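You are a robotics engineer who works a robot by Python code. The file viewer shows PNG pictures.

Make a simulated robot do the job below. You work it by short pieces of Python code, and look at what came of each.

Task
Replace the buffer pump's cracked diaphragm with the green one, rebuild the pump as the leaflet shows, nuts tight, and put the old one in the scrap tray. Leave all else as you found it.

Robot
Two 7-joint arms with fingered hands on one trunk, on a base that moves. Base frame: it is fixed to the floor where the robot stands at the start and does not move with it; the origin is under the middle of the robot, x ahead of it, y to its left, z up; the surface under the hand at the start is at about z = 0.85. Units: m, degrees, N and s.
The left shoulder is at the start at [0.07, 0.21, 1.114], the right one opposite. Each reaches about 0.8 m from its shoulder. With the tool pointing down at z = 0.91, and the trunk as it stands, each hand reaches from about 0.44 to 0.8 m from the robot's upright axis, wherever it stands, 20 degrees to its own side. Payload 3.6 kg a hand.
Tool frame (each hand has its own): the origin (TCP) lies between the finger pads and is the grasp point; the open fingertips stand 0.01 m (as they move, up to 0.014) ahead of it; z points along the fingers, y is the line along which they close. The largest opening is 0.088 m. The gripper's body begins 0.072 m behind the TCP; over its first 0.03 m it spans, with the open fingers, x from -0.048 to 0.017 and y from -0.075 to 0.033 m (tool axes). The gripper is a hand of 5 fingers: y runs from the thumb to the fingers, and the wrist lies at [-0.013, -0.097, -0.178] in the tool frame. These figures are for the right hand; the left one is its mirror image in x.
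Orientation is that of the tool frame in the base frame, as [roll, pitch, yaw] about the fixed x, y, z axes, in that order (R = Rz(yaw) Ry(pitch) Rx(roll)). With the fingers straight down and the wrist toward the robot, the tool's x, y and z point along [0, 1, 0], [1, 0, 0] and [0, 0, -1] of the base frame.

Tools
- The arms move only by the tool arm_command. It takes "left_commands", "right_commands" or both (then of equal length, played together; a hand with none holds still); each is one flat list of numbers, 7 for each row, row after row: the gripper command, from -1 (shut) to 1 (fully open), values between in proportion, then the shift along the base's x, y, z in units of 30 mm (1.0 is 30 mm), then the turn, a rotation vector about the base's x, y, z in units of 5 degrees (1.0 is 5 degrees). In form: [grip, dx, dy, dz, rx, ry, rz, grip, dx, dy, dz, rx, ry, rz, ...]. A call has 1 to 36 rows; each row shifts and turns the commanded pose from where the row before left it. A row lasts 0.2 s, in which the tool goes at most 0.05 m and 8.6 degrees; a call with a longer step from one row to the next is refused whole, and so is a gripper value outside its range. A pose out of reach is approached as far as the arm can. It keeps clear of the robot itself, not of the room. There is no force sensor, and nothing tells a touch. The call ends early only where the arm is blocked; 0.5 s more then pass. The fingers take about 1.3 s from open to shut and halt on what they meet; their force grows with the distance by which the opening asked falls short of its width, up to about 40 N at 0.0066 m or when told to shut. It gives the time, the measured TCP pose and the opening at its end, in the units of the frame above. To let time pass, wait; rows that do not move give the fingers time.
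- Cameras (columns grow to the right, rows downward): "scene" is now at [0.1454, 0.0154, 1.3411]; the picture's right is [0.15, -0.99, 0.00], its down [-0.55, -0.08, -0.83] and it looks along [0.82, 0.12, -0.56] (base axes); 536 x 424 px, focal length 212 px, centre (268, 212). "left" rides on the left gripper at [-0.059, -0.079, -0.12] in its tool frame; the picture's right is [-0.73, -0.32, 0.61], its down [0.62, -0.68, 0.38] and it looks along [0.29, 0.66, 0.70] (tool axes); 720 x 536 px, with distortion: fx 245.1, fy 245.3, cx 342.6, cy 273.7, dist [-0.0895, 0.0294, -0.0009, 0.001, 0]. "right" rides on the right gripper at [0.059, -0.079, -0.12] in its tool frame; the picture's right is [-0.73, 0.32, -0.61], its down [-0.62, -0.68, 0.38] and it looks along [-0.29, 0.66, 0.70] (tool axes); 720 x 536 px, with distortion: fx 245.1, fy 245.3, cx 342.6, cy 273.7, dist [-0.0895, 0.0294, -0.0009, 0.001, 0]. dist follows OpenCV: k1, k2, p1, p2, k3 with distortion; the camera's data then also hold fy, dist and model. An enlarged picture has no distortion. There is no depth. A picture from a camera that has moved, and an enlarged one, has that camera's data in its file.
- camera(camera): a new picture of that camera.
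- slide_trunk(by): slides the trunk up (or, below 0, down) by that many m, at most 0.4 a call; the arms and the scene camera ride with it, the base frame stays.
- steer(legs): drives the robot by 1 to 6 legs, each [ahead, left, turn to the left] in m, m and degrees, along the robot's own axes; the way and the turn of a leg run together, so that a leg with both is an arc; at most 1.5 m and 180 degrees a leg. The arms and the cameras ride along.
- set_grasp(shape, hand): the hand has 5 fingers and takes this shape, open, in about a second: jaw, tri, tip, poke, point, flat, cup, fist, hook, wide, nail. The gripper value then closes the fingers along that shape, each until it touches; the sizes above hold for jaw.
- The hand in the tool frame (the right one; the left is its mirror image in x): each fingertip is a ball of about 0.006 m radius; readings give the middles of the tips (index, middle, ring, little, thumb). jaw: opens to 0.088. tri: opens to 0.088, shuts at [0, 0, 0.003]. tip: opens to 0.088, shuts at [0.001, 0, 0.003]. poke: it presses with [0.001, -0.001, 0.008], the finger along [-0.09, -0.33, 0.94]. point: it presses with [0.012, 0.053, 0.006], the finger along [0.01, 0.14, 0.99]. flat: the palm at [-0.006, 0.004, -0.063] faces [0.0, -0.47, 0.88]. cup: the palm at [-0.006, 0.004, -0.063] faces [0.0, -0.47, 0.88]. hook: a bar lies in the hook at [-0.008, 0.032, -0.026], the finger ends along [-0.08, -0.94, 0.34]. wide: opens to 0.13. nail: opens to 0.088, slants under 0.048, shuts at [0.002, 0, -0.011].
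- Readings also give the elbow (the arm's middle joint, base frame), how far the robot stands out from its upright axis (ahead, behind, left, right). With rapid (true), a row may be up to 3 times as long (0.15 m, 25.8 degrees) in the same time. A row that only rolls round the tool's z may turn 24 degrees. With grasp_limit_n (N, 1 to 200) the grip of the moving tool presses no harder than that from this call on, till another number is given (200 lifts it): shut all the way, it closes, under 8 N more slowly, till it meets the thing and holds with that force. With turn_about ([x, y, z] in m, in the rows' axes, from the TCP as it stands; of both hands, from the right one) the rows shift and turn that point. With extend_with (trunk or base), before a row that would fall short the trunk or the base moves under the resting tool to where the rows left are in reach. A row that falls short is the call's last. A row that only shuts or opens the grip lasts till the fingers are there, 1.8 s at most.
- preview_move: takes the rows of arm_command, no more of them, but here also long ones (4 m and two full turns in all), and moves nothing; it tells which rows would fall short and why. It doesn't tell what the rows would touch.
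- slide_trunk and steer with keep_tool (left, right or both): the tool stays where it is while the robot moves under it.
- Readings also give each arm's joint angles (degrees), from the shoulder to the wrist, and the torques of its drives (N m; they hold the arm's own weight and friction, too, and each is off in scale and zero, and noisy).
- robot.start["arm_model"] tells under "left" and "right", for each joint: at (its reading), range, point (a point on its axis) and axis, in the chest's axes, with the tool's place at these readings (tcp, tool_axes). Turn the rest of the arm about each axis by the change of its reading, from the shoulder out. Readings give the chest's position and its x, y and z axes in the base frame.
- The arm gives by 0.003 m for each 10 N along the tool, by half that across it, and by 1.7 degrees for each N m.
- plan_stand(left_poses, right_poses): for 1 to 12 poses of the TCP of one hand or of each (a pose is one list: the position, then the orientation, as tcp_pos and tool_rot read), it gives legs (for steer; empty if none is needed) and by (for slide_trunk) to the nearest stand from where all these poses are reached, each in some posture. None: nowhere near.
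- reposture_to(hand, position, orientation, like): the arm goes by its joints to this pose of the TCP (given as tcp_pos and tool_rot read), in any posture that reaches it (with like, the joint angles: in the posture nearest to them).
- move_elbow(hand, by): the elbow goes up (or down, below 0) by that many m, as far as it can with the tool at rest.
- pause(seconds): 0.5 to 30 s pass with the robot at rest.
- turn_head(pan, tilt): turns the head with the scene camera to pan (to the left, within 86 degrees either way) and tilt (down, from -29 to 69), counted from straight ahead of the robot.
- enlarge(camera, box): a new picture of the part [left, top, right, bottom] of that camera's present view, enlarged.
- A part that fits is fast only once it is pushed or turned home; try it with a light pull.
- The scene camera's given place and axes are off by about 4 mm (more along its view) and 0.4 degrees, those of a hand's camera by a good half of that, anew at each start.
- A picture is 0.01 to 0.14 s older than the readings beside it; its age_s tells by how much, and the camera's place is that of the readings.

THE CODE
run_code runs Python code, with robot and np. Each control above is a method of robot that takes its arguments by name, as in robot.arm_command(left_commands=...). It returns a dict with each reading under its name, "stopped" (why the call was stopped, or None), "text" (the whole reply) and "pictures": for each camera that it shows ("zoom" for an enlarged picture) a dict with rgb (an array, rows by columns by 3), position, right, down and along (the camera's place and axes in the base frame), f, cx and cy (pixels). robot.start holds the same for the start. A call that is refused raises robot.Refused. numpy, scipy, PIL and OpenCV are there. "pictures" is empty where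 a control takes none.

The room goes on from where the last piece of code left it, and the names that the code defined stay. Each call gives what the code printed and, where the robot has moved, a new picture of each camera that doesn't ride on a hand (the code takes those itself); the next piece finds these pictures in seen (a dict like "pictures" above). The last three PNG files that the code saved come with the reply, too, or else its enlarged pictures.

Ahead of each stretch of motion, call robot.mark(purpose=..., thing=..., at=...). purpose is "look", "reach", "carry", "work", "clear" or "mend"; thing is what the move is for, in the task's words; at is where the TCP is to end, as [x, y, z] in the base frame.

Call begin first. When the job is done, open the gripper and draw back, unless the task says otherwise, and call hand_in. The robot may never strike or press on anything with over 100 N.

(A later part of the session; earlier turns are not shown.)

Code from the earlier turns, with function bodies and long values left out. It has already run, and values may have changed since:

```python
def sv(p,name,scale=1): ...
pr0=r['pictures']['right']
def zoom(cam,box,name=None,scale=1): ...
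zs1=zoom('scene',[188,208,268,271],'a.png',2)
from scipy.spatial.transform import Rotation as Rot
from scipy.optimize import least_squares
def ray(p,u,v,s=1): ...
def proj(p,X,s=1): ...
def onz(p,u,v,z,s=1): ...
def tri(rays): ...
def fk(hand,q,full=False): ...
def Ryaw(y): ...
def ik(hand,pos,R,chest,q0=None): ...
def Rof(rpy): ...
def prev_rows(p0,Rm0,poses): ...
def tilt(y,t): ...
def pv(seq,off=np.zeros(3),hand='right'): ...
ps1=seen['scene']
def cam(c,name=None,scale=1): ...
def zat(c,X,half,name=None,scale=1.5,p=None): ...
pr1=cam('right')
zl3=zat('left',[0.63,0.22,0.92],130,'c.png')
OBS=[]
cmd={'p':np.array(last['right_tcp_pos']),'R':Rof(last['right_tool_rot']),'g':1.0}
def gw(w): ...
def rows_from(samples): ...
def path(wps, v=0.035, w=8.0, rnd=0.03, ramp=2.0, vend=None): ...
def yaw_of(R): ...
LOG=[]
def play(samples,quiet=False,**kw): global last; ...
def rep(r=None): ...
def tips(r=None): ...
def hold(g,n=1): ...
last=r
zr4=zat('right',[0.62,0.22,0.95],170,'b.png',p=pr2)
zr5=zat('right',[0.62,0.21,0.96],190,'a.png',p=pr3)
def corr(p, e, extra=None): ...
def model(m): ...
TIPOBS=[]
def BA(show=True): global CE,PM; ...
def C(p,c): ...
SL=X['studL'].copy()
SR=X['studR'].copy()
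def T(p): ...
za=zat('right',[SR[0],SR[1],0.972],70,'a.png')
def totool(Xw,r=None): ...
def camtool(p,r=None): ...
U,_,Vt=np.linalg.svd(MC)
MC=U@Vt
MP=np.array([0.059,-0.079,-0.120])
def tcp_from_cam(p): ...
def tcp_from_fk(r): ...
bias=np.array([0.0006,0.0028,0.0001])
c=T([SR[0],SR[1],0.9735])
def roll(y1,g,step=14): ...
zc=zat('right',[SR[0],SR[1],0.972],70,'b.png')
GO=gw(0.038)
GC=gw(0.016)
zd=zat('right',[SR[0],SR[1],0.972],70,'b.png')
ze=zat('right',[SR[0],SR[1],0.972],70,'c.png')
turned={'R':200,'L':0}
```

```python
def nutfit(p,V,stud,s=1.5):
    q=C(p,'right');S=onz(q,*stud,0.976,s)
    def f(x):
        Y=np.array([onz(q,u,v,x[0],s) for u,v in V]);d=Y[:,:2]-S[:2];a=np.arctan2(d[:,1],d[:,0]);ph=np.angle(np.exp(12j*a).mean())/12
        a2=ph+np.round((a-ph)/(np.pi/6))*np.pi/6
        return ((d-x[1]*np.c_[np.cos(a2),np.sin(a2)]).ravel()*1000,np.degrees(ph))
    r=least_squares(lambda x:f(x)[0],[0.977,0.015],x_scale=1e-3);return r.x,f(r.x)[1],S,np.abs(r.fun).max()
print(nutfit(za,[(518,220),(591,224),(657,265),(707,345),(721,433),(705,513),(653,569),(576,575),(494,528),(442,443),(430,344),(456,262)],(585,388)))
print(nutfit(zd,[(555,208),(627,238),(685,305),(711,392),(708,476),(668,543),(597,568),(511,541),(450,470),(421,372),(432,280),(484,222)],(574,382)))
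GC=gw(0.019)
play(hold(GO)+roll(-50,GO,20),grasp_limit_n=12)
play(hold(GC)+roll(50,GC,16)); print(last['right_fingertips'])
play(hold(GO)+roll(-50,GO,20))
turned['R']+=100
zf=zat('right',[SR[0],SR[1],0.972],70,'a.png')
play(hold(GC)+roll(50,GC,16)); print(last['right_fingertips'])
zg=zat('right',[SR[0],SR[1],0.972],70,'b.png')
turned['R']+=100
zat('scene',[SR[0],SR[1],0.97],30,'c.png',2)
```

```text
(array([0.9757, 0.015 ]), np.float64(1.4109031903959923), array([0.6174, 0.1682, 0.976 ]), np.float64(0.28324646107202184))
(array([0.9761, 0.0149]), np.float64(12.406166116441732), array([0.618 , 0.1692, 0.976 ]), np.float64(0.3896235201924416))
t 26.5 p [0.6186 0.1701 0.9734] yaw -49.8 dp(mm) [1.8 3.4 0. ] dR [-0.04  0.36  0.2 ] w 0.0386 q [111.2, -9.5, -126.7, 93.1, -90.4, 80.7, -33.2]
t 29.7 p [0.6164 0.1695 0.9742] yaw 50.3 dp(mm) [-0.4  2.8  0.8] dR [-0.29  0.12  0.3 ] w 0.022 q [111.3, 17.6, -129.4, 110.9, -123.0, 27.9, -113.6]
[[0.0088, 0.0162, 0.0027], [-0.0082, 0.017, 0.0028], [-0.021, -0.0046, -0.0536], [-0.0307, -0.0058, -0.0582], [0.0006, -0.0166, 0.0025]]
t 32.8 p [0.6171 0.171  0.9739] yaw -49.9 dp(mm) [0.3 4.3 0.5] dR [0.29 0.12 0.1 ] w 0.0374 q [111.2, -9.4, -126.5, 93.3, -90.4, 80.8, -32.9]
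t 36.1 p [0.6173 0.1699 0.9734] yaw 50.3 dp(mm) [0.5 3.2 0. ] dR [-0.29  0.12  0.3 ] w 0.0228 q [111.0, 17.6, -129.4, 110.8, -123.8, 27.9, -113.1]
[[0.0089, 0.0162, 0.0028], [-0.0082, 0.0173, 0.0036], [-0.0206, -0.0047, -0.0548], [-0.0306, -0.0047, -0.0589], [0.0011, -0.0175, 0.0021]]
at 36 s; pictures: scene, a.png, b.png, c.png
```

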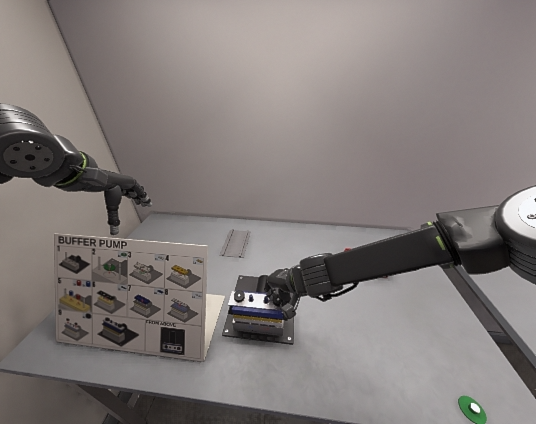

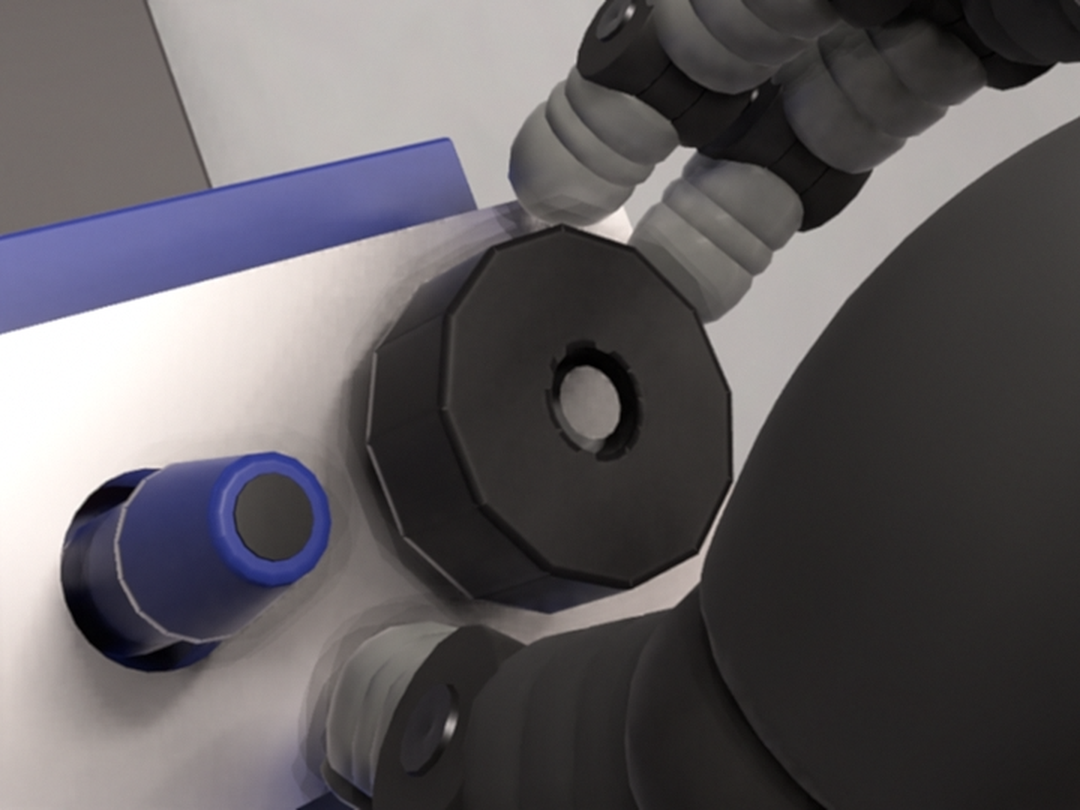

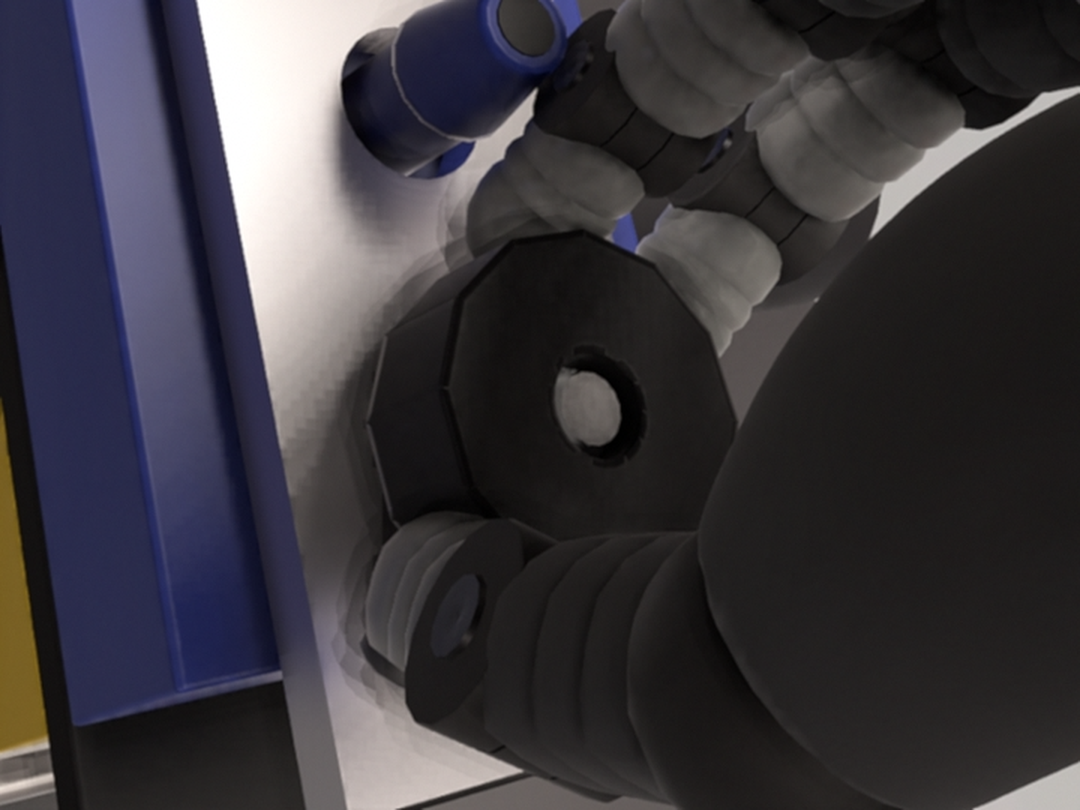

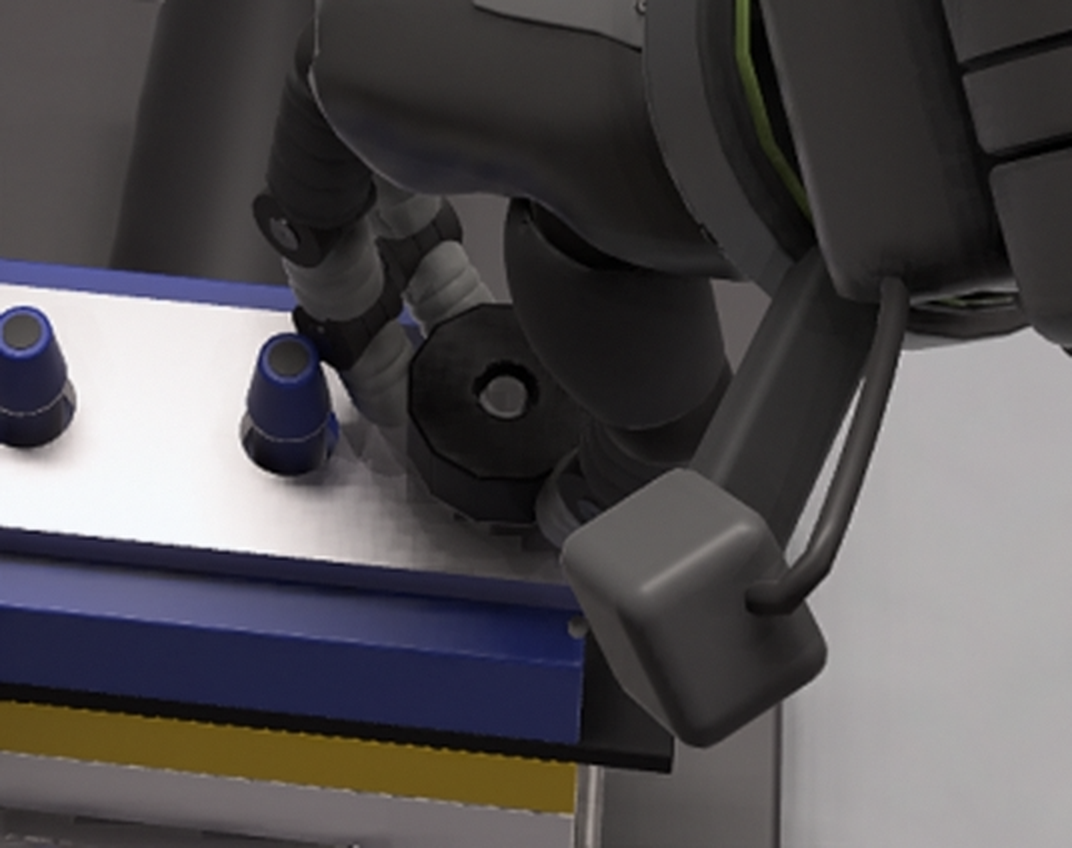

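```python
print(nutfit(zf,[(562,225),(634,247),(697,309),(730,391),(731,478),(698,553),(632,587),(551,574),(481,505),(444,408),(448,314),(492,247)],(590,402)))
def shift(p,g): return [(np.array(p,float),cmd['R'].copy(),g)]
def seq(*parts):
    # parts are functions that build samples from the running end pose
    keep=dict(cmd);out=[]
    for f in parts:
        s=f();out+=s;cmd['p'],cmd['R'],cmd['g']=np.array(s[-1][0]),s[-1][1],s[-1][2]
    cmd.update(keep);return out
def unscrew(S,z,y0,y1,lift=0.002):
    c=T([S[0],S[1],z])
    play(seq(lambda:shift(c,GO),lambda:hold(GO),lambda:roll(y0,GO,22),lambda:hold(GC),lambda:roll(y1,GC,18),lambda:shift(c+[0,0,lift],GC)))
unscrew(SR,0.975,-50,50);turned['R']+=100
zh=zat('right',[SR[0],SR[1],0.975],50,'a.png')
```

```text
(array([0.9768, 0.015 ]), np.float64(-11.730052815139242), array([0.6164, 0.1683, 0.976 ]), np.float64(0.19807082957162303))
t 41.1 p [0.6172 0.1695 0.9751] yaw 50.3 dp(mm) [ 0.4  2.8 -1.8] dR [-0.1   0.35  0.3 ] w 0.0222 q [109.5, 19.1, -127.1, 110.8, -121.8, 29.6, -116.7]
at 41 s; pictures: scene, a.png
```

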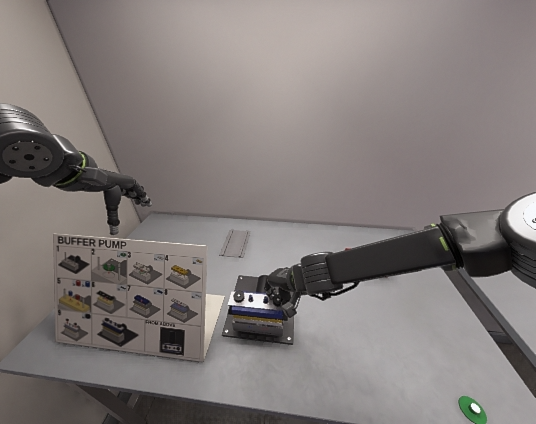

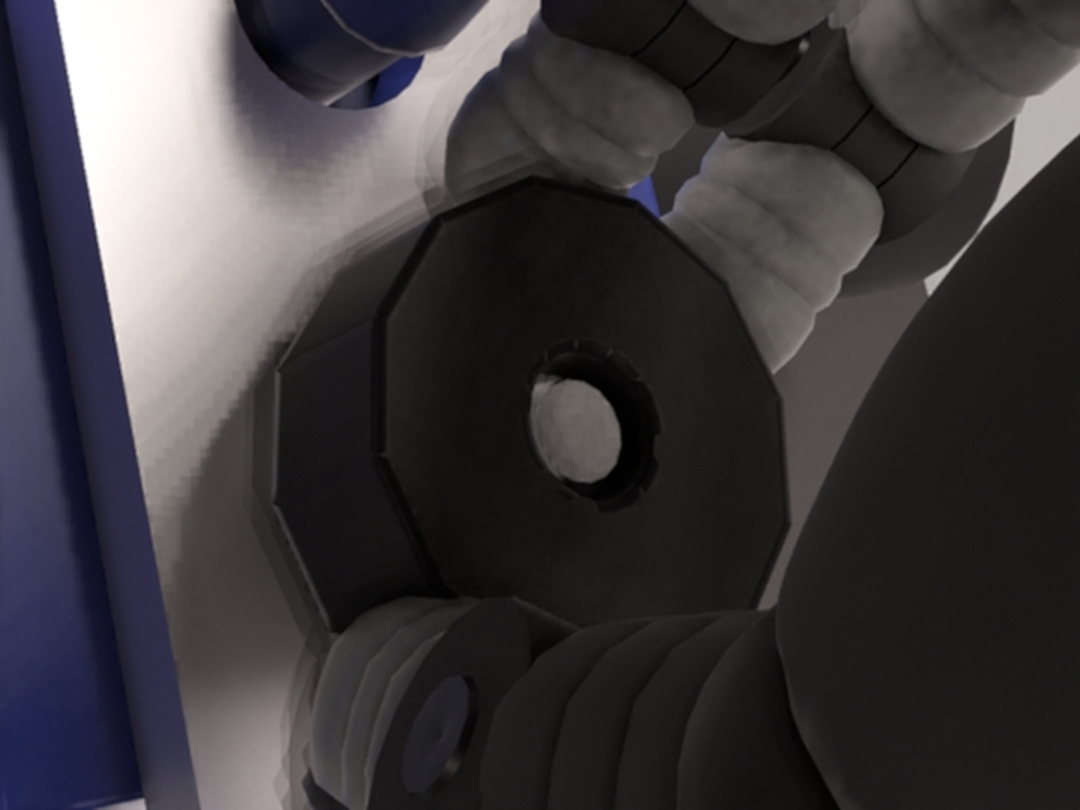

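```python
def truez():
    p=cam('right');return (tcp_from_cam(p)[0][2]+last['right_tcp_pos'][2]+tcp_from_fk(last)[0][2]-0.0006)/3
def unscrew(S,z,y0,y1,lift=0.003):
    c=T([S[0],S[1],z])
    play(seq(lambda:shift(c,GO),lambda:roll(y0,GO,22),lambda:hold(GC),lambda:roll(y1,GC,18),lambda:shift(c+[0,0,lift],GC)))
    lag=(cmd['p'][2]+bias[2]-truez())*1000;print('   held back by %.1f mm'%lag);return lag
for i in range(3):
    lag=unscrew(SR,0.9738+0.00125*turned['R']/360,-50,50);turned['R']+=100
    zh=zat('right',[SR[0],SR[1],0.975],50,'abc'[i]+'.png')
    if lag<1.0: break
print(turned)
```

```text
t 45.9 p [0.6177 0.1675 0.975 ] yaw 50.3 dp(mm) [ 0.9  0.8 -3.4] dR [0.04 0.36 0.3 ] w 0.022 q [109.2, 19.2, -127.2, 110.8, -122.7, 29.5, -116.1]
   held back by 2.5 mm
t 50.8 p [0.6175 0.1675 0.9752] yaw 50.0 dp(mm) [ 0.7  0.8 -3.6] dR [-0.09  0.21  0.  ] w 0.0214 q [109.5, 19.3, -126.9, 111.0, -121.8, 30.0, -116.6]
   held back by 2.8 mm
t 55.8 p [0.6177 0.1684 0.9766] yaw 50.2 dp(mm) [ 0.9  1.7 -2.5] dR [-0.21 -0.09  0.2 ] w 0.021 q [109.3, 19.5, -126.7, 111.3, -122.7, 30.3, -116.1]
   held back by 2.0 mm
{'R': 800, 'L': 0}
at 56 s; pictures: scene, a.png, b.png, c.png
```

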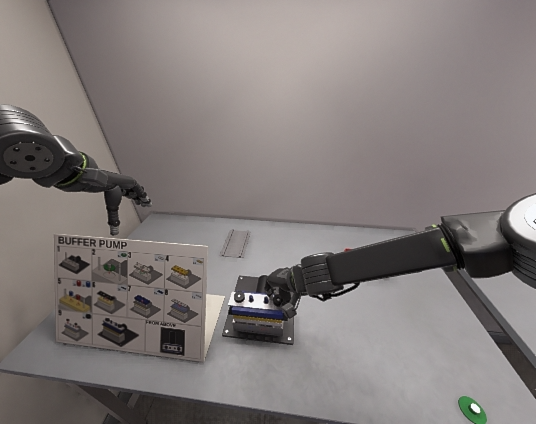

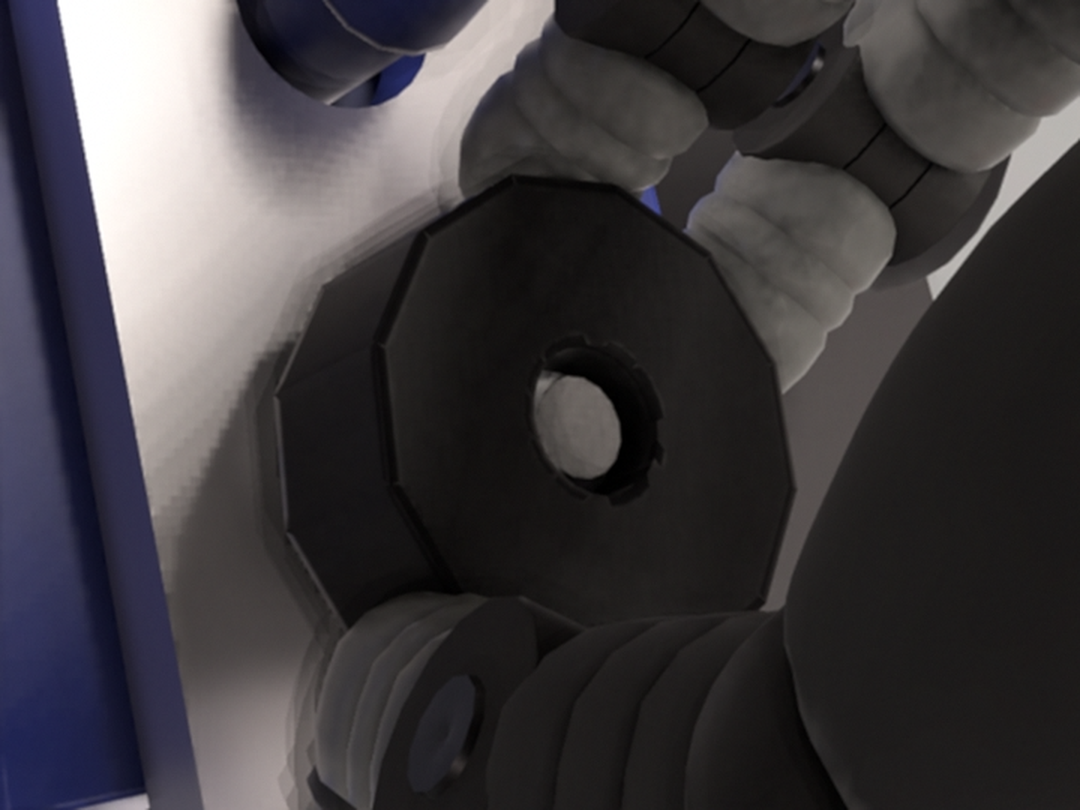

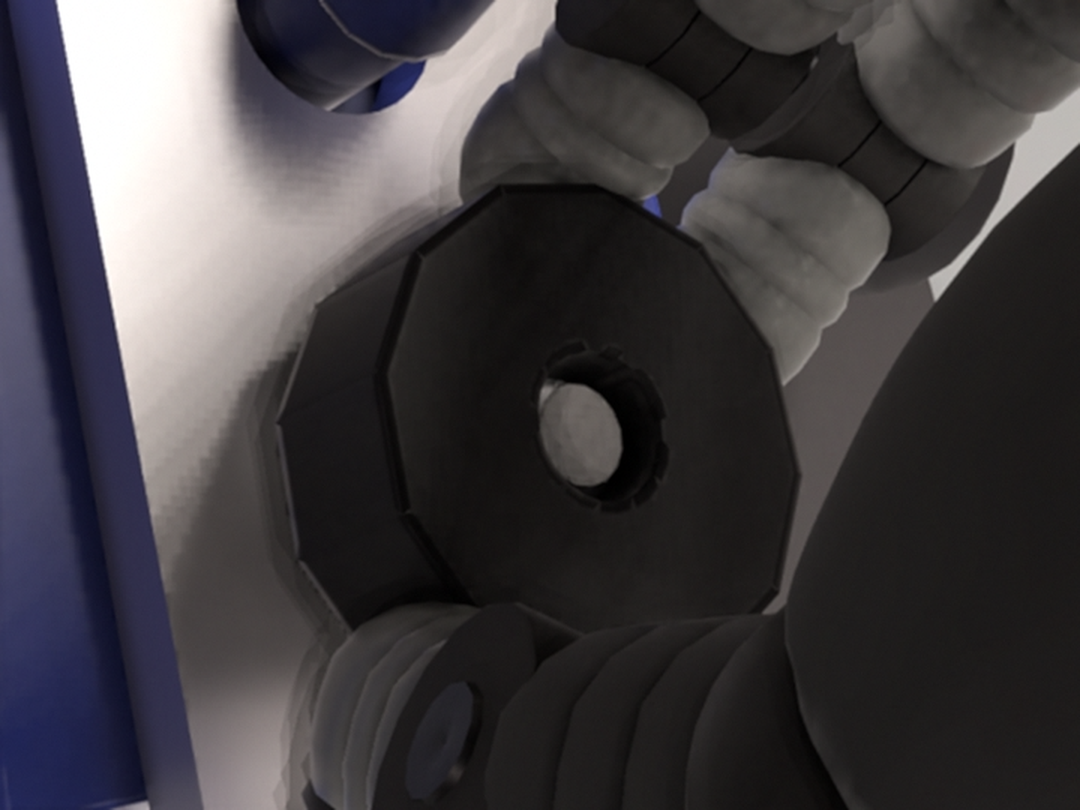

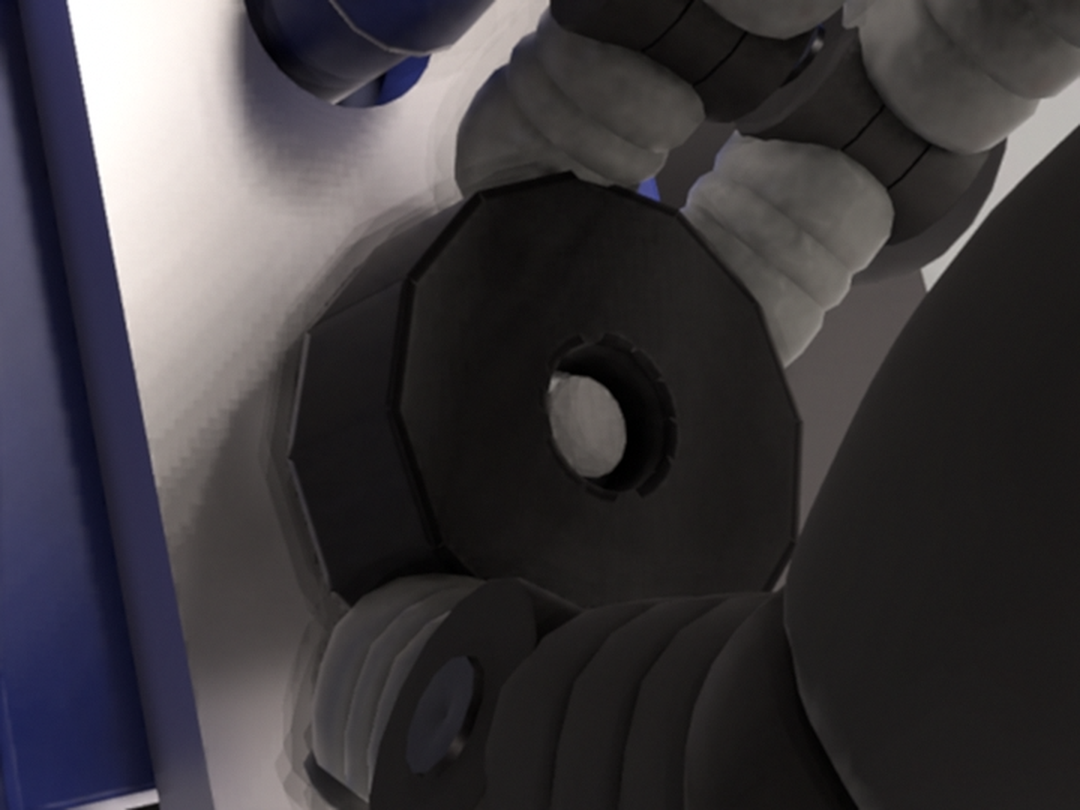

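```python
for i in range(4):
    lag=unscrew(SR,0.9738+0.00125*turned['R']/360,-50,50);turned['R']+=100
    zh=zat('right',[SR[0],SR[1],0.977],50,'abc'[i%3]+'.png',1)
    if lag<1.0: break
print(turned)
```

```text
t 60.8 p [0.6188 0.1692 0.9772] yaw 50.2 dp(mm) [ 2.   2.5 -2.3] dR [-0.15  0.13  0.2 ] w 0.0203 q [110.4, 18.5, -128.1, 110.9, -122.3, 28.9, -115.2]
   held back by 2.6 mm
t 65.8 p [0.6187 0.171  0.9765] yaw 50.1 dp(mm) [ 1.9  4.3 -3.3] dR [-0.02  0.28  0.1 ] w 0.0228 q [110.6, 18.3, -128.3, 111.1, -123.0, 28.8, -114.3]
   held back by 2.5 mm
t 70.8 p [0.6187 0.1679 0.9785] yaw 50.3 dp(mm) [ 1.9  1.2 -1.7] dR [-0.22  0.05  0.3 ] w 0.0214 q [110.2, 18.6, -127.9, 111.1, -122.7, 29.2, -115.2]
   held back by 2.4 mm
t 75.7 p [0.619  0.1697 0.9788] yaw 50.3 dp(mm) [ 2.2  3.  -1.7] dR [-0.23  0.19  0.3 ] w 0.0213 q [110.9, 18.4, -128.0, 110.9, -121.2, 28.8, -116.0]
   held back by 0.9 mm
{'R': 1200, 'L': 0}
at 76 s; pictures: scene, b.png, c.png, a.png
```

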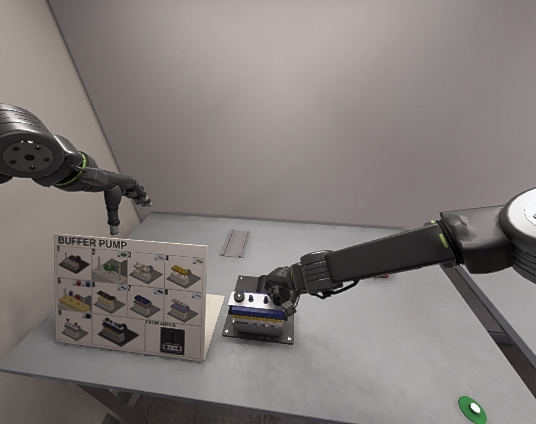

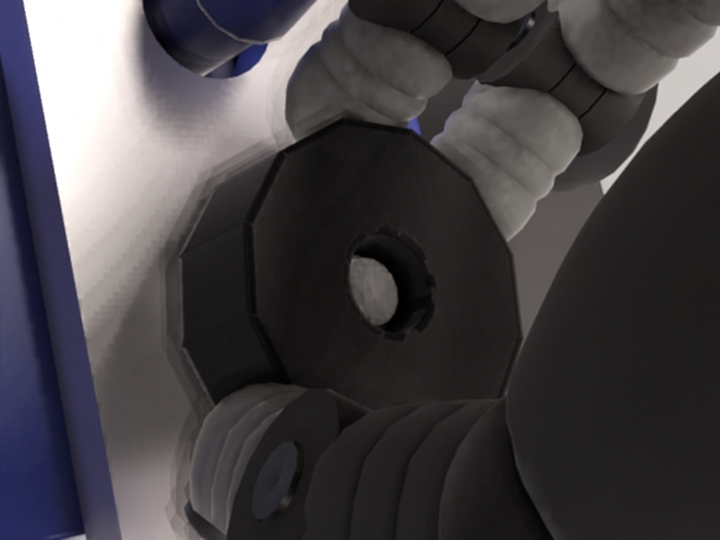

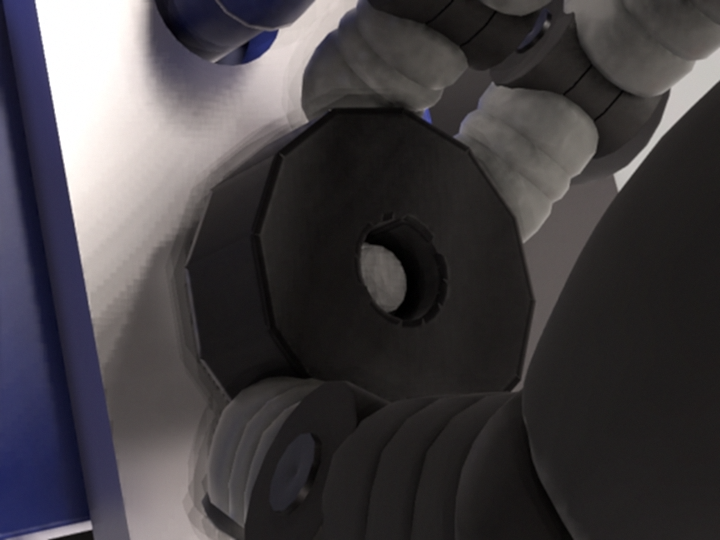

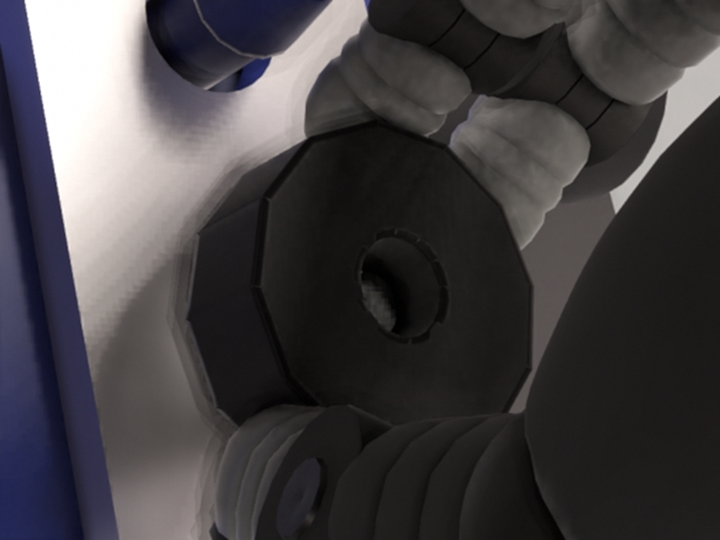

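```python
for p,a,b in ((za,(585,388),(276,505)),(zd,(574,382),(266,496)),(zf,(590,402),(274,517)),(zc,(585,389),(294,140)),(ze,(574,405),(518,25)),(zg,(588,408),(524,22))):
    OBS.append(('right',p,1.5,dict(studR=a,barbR=b)))
def tipobs(p,r,i,uv,s=1.5):
    t,R=tcp_from_cam(p);return (p,s,t+R@np.array(r['right_fingertips'][i]),np.array(uv,float))
TIPOBS[:]=[tipobs(zr5,LOG[1],0,(809,258)),tipobs(zr5,LOG[1],1,(851,291))]
BA(False);print({k:round(float(v),4) for k,v in PM.items()},CE);X=model(PM);print(X['studL'],X['studR'])
q=C(zs1,'scene');print([proj(q,X['bFL']-[0,0,d],2) for d in (0,0.004,0.005,0.006)],[proj(q,X['bFR']-[0,0,d],2) for d in (0,0.004,0.005,0.006)])
NR=np.array([0.505,0.165]);NL=np.array([0.505,0.235])
print(pv([((SR[0],SR[1],1.0),Ryaw(50)),((0.55,0.165,0.99),Ryaw(35)),((*NR,0.87),Ryaw(15)),((0.55,0.26,1.0),Ryaw(-15)),((SL[0],SL[1],0.974),Ryaw(-30)),((SL[0],SL[1],0.974),Ryaw(60)),((0.55,0.24,0.99),Ryaw(35)),((*NL,0.865),Ryaw(20))]))
robot.mark(purpose='carry',thing='right nut',at=[*NR,0.865])
play(path([(T([SR[0],SR[1],1.003]),Ryaw(50),GC)],v=0.008,ramp=1.5)[:-1]+[(T([SR[0],SR[1],1.003]),Ryaw(50),GC)])
zat('scene',[SR[0],SR[1],0.98],30,'a.png',2)
zi=zat('right',[SR[0],SR[1],0.99],70,'b.png')
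zat('left',[SR[0],SR[1],0.99],60,'c.png')
```

```text
{'x': 0.6168, 'y': 0.2209, 'yaw': 0.0232, 'sy': 0.0518, 'sz': 0.9763, 'by': 0.0198, 'bz': 0.9797, 'scy': 0.0874, 'scx0': -0.0381, 'scx1': 0.1468, 'scz': 0.8615, 'stx': 0.0199, 'sty': 0.0775, 'stz': 0.961, 'blx': 0.0283, 'bly': 0.0654, 'blz': 0.9553, 'gx': 0.0286, 'gy': 0.0791, 'gz': 0.9351, 'bay': 0.0985, 'bax0': -0.0489, 'bax1': 0.1582, 'baz': 0.8582, 'ybz': 0.9164, 'wbz': 0.9012, 'hx': 0.0336, 'hy': 0.0688, 'hz': 0.901} {'right': array([-0.0001,  0.    ,  0.0032,  0.0035,  0.    ,  0.0017]), 'scene': array([ 0.004 , -0.0057, -0.0113, -0.0022,  0.002 ,  0.0053]), 'left': array([ 0.0006, -0.0015,  0.0021,  0.0018, -0.0023,  0.0008])}
[0.6156 0.2727 0.9763] [0.618  0.169  0.9763]
[array([[ 36.3739, 698.7104]]), array([[ 39.8991, 710.7104]]), array([[ 40.7767, 713.6978]]), array([[ 41.6529, 716.6802]])] [array([[867.3793, 775.6876]]), array([[868.1337, 787.7934]]), array([[868.3215, 790.8067]]), array([[868.509 , 793.8149]])]
every row is in reach
t 77.0 p [0.6197 0.1693 1.0023] yaw 50.2 dp(mm) [ 2.9  2.6 -0.6] dR [-0.29  0.12  0.2 ] w 0.0212 q [115.0, 18.5, -128.1, 111.7, -115.4, 28.1, -119.0]
at 77 s; pictures: scene, a.png, b.png, c.png
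```

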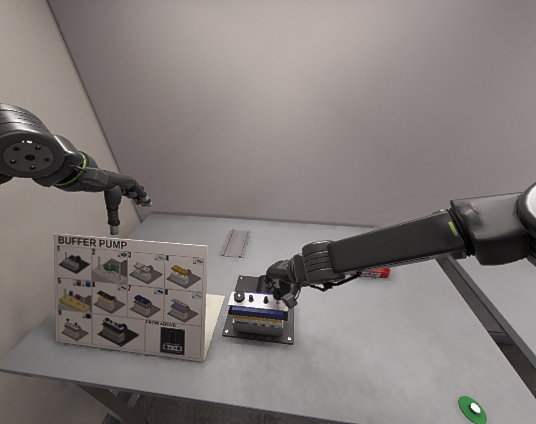

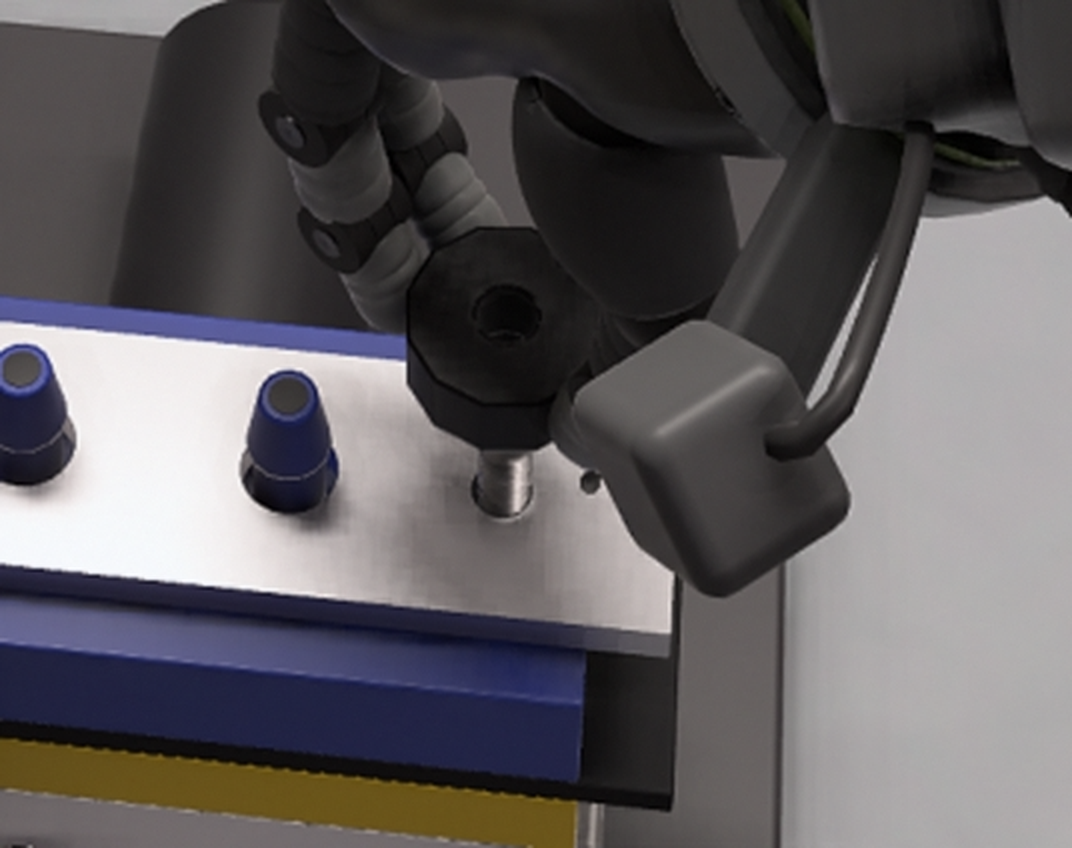

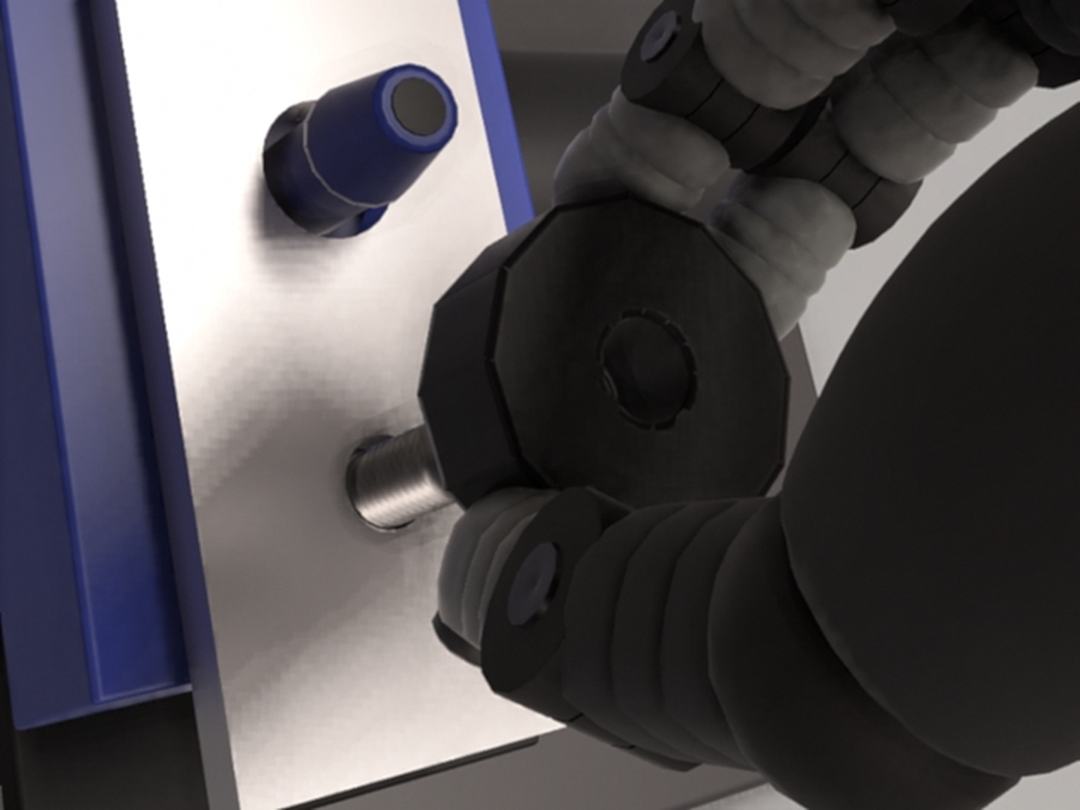

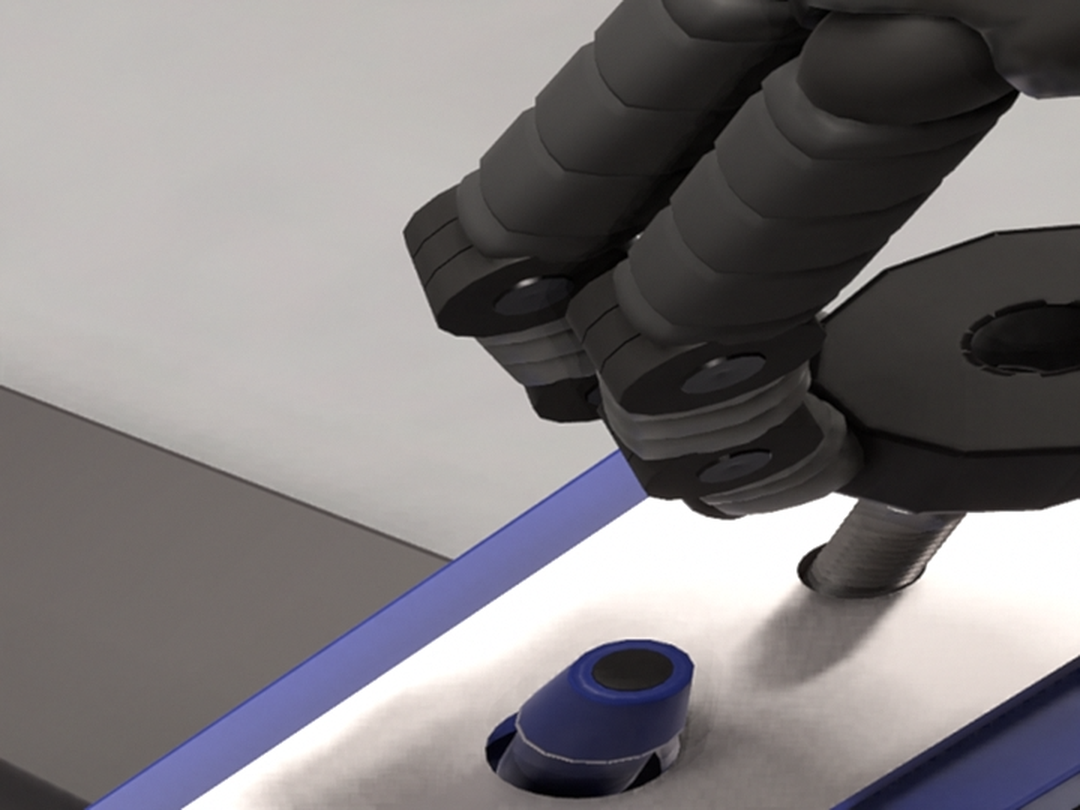

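```python
SL=X['studL'].copy();SR=X['studR'].copy();ZT=0.8527
bias=np.array([0.0010,0.0026,0.0])
play(path([(T([0.545,0.166,1.003]),Ryaw(36),GC),(T([*NR,0.92]),Ryaw(18),GC),(T([*NR,0.876]),Ryaw(15),GC)],v=0.03,rnd=0.04)+[(T([*NR,0.870]),Ryaw(15),GC),(T([*NR,0.8665]),Ryaw(15),GC),(T([*NR,0.8645]),Ryaw(15),GC)])
print(truez(),last['right_joint torques'])
zat('scene',[*NR,0.86],30,'a.png',2)
zj=zat('right',[*NR,0.86],70,'b.png')
```

```text
t 79.8 p [0.5048 0.1648 0.8648] yaw 15.4 dp(mm) [0.8 2.4 0.3] dR [0.07 0.12 0.4 ] w 0.0212 q [86.5, 8.9, -128.0, 123.1, -153.0, 76.1, -59.4]
0.8653303342970017 [11.12, -0.42, 3.88, 1.29, -0.48, 0.19, -0.09]
at 80 s; pictures: scene, a.png, b.png
```

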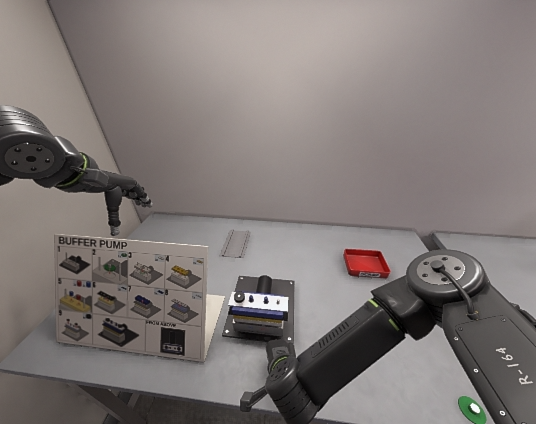

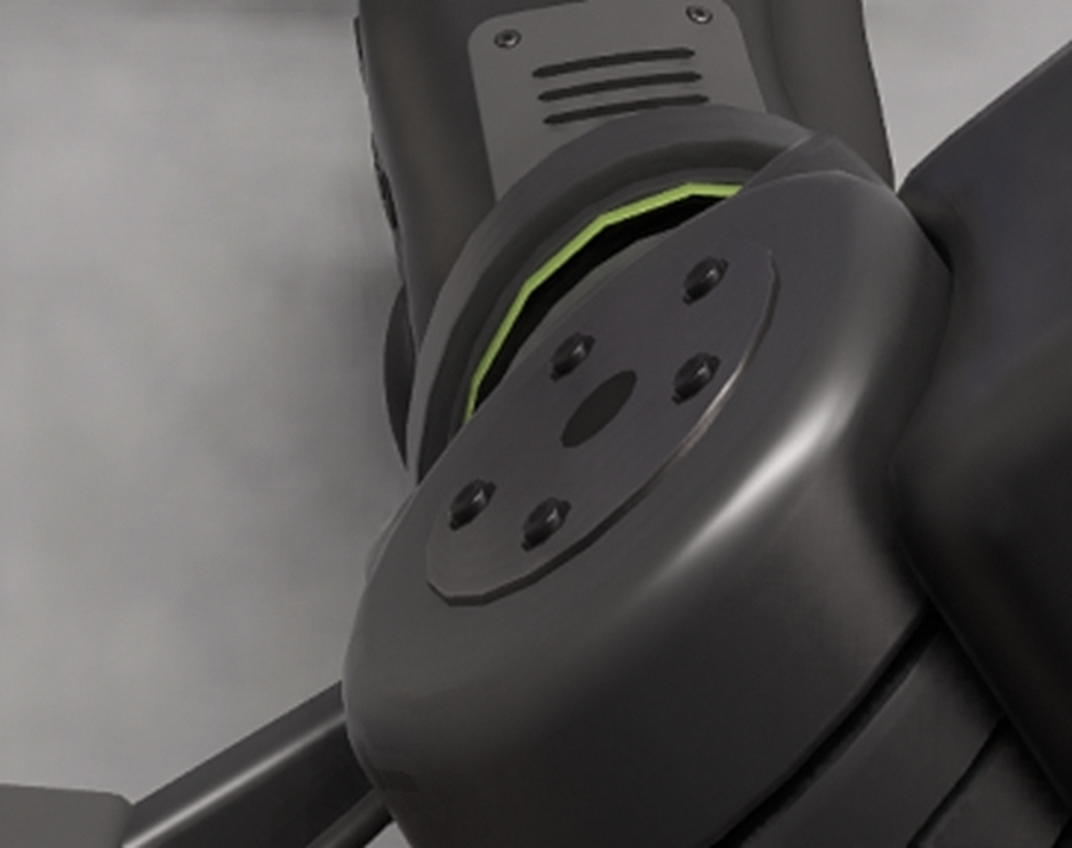

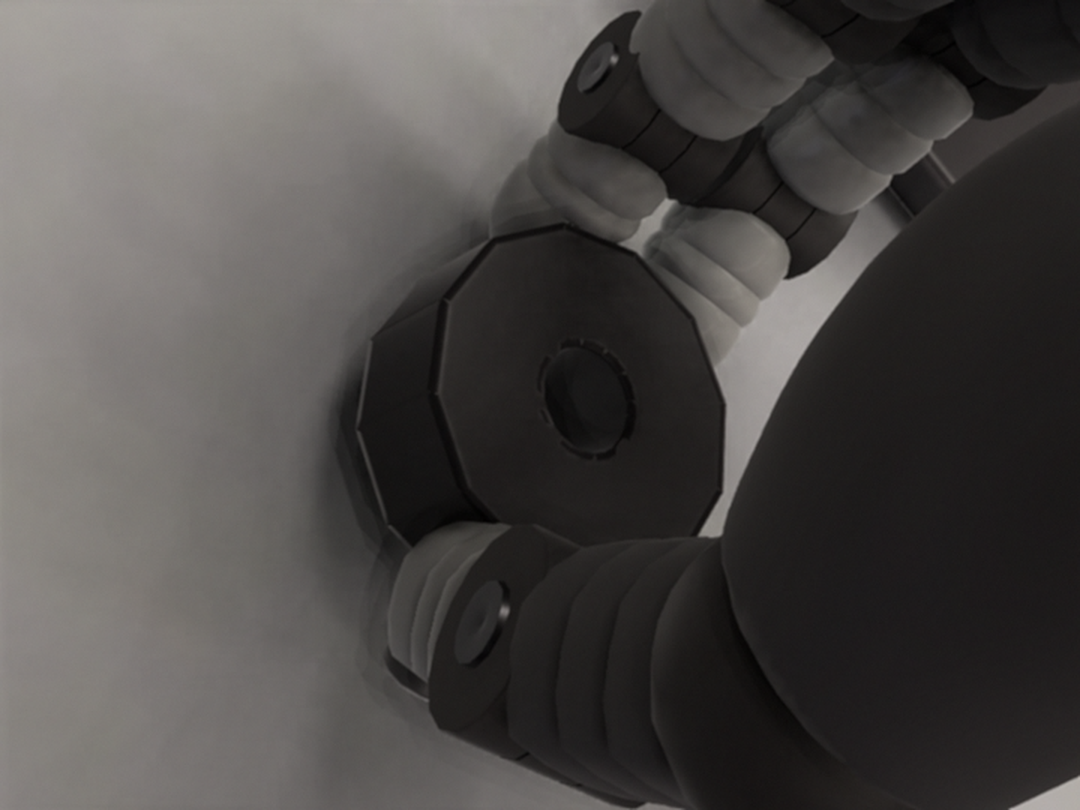

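```python
LT,e=tri([ray(C(zl3,'left'),186,347,1.5),ray(C(ps1,'scene'),208.0,245.6)]);print(LT,e)
LB=onz(C(ps1,'scene'),204.5,360.5,ZT);print(LB,onz(C(ps1,'scene'),56,342,ZT))
def leafdist(P):
    u=(LT-LB)/np.linalg.norm(LT-LB);w=np.array([-0.03,1,0]);w=w-u*(w@u);w/=np.linalg.norm(w)
    d=P-LB;a=np.clip(d@u,0,np.linalg.norm(LT-LB));b=np.clip(d@w,0,0.4);return np.linalg.norm(d-a*u-b*w)
for y in (-20,-30,-35,-40,-45):
    R=Ryaw(y);t=np.array([SL[0],SL[1],0.974])
    print(y,'cam',round(leafdist(t+R@(MP-0.012*MC[2])),3),'wrist',round(leafdist(t+R@np.array([-0.013,-0.097,-0.178])),3),'flange',round(leafdist(t+R@np.array([-0.013,-0.06,-0.13])),3),'thumb',round(leafdist(t+R@np.array([0,-0.03,-0.04])),3))
print(pv([((0.505,0.17,0.93),Ryaw(10)),((0.535,0.215,1.005),Ryaw(-10)),((SL[0],SL[1],1.0),Ryaw(-30)),((SL[0],SL[1],0.974),Ryaw(-32)),((SL[0],SL[1],0.974),Ryaw(62)),((SL[0],SL[1],0.974),Ryaw(-32))]))
```

```text
[0.6488 0.3473 1.1127] [np.float64(0.6), np.float64(0.6)]
[0.5004 0.3429 0.8527] [0.4876 0.7656 0.8527]
-20 cam 0.076 wrist 0.142 flange 0.101 thumb 0.063
-30 cam 0.061 wrist 0.132 flange 0.093 thumb 0.058
-35 cam 0.054 wrist 0.127 flange 0.089 thumb 0.056
-40 cam 0.046 wrist 0.122 flange 0.085 thumb 0.054
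-45 cam 0.038 wrist 0.117 flange 0.08 thumb 0.052
every row is in reach
at 80 s; pictures: scene
```

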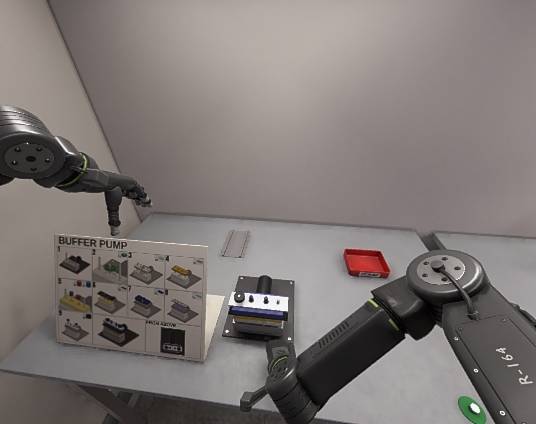

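```python
robot.mark(purpose='clear',thing='right nut',at=[0.505,0.17,0.93])
play(hold(gw(0.042)))
zk=zat('right',[*NR,0.86],70,'a.png',1)
robot.mark(purpose='reach',thing='left nut',at=[SL[0],SL[1],0.9738])
g=gw(0.042)
play(path([(T([0.505,0.168,0.94]),Ryaw(10),g),(T([0.54,0.22,1.012]),Ryaw(-12),g),(T([SL[0],SL[1],1.012]),Ryaw(-33),g),(T([SL[0],SL[1],0.995]),Ryaw(-35),g)],v=0.032,rnd=0.04))
zm=zat('right',[SL[0],SL[1],0.976],70,'b.png')
print(proj(C(zm,'right'),SL,1.5))
zat('scene',[*NR,0.86],30,'c.png',2)
```

```text
t 81.5 p [0.5048 0.1647 0.8648] yaw 15.4 dp(mm) [0.8 2.3 0.3] dR [0.04 0.22 0.4 ] w 0.0415 q [86.5, 9.0, -128.0, 123.1, -153.0, 76.1, -59.4]
t 84.2 p [0.6167 0.2739 0.9931] yaw -34.9 dp(mm) [ 2.1  3.8 -1.9] dR [-0.11  0.2   0.1 ] w 0.0415 q [109.5, -21.3, -120.8, 78.6, -91.9, 81.6, -48.0]
[[550.1741 410.7564]]
at 84 s; pictures: scene, a.png, b.png, c.png
```

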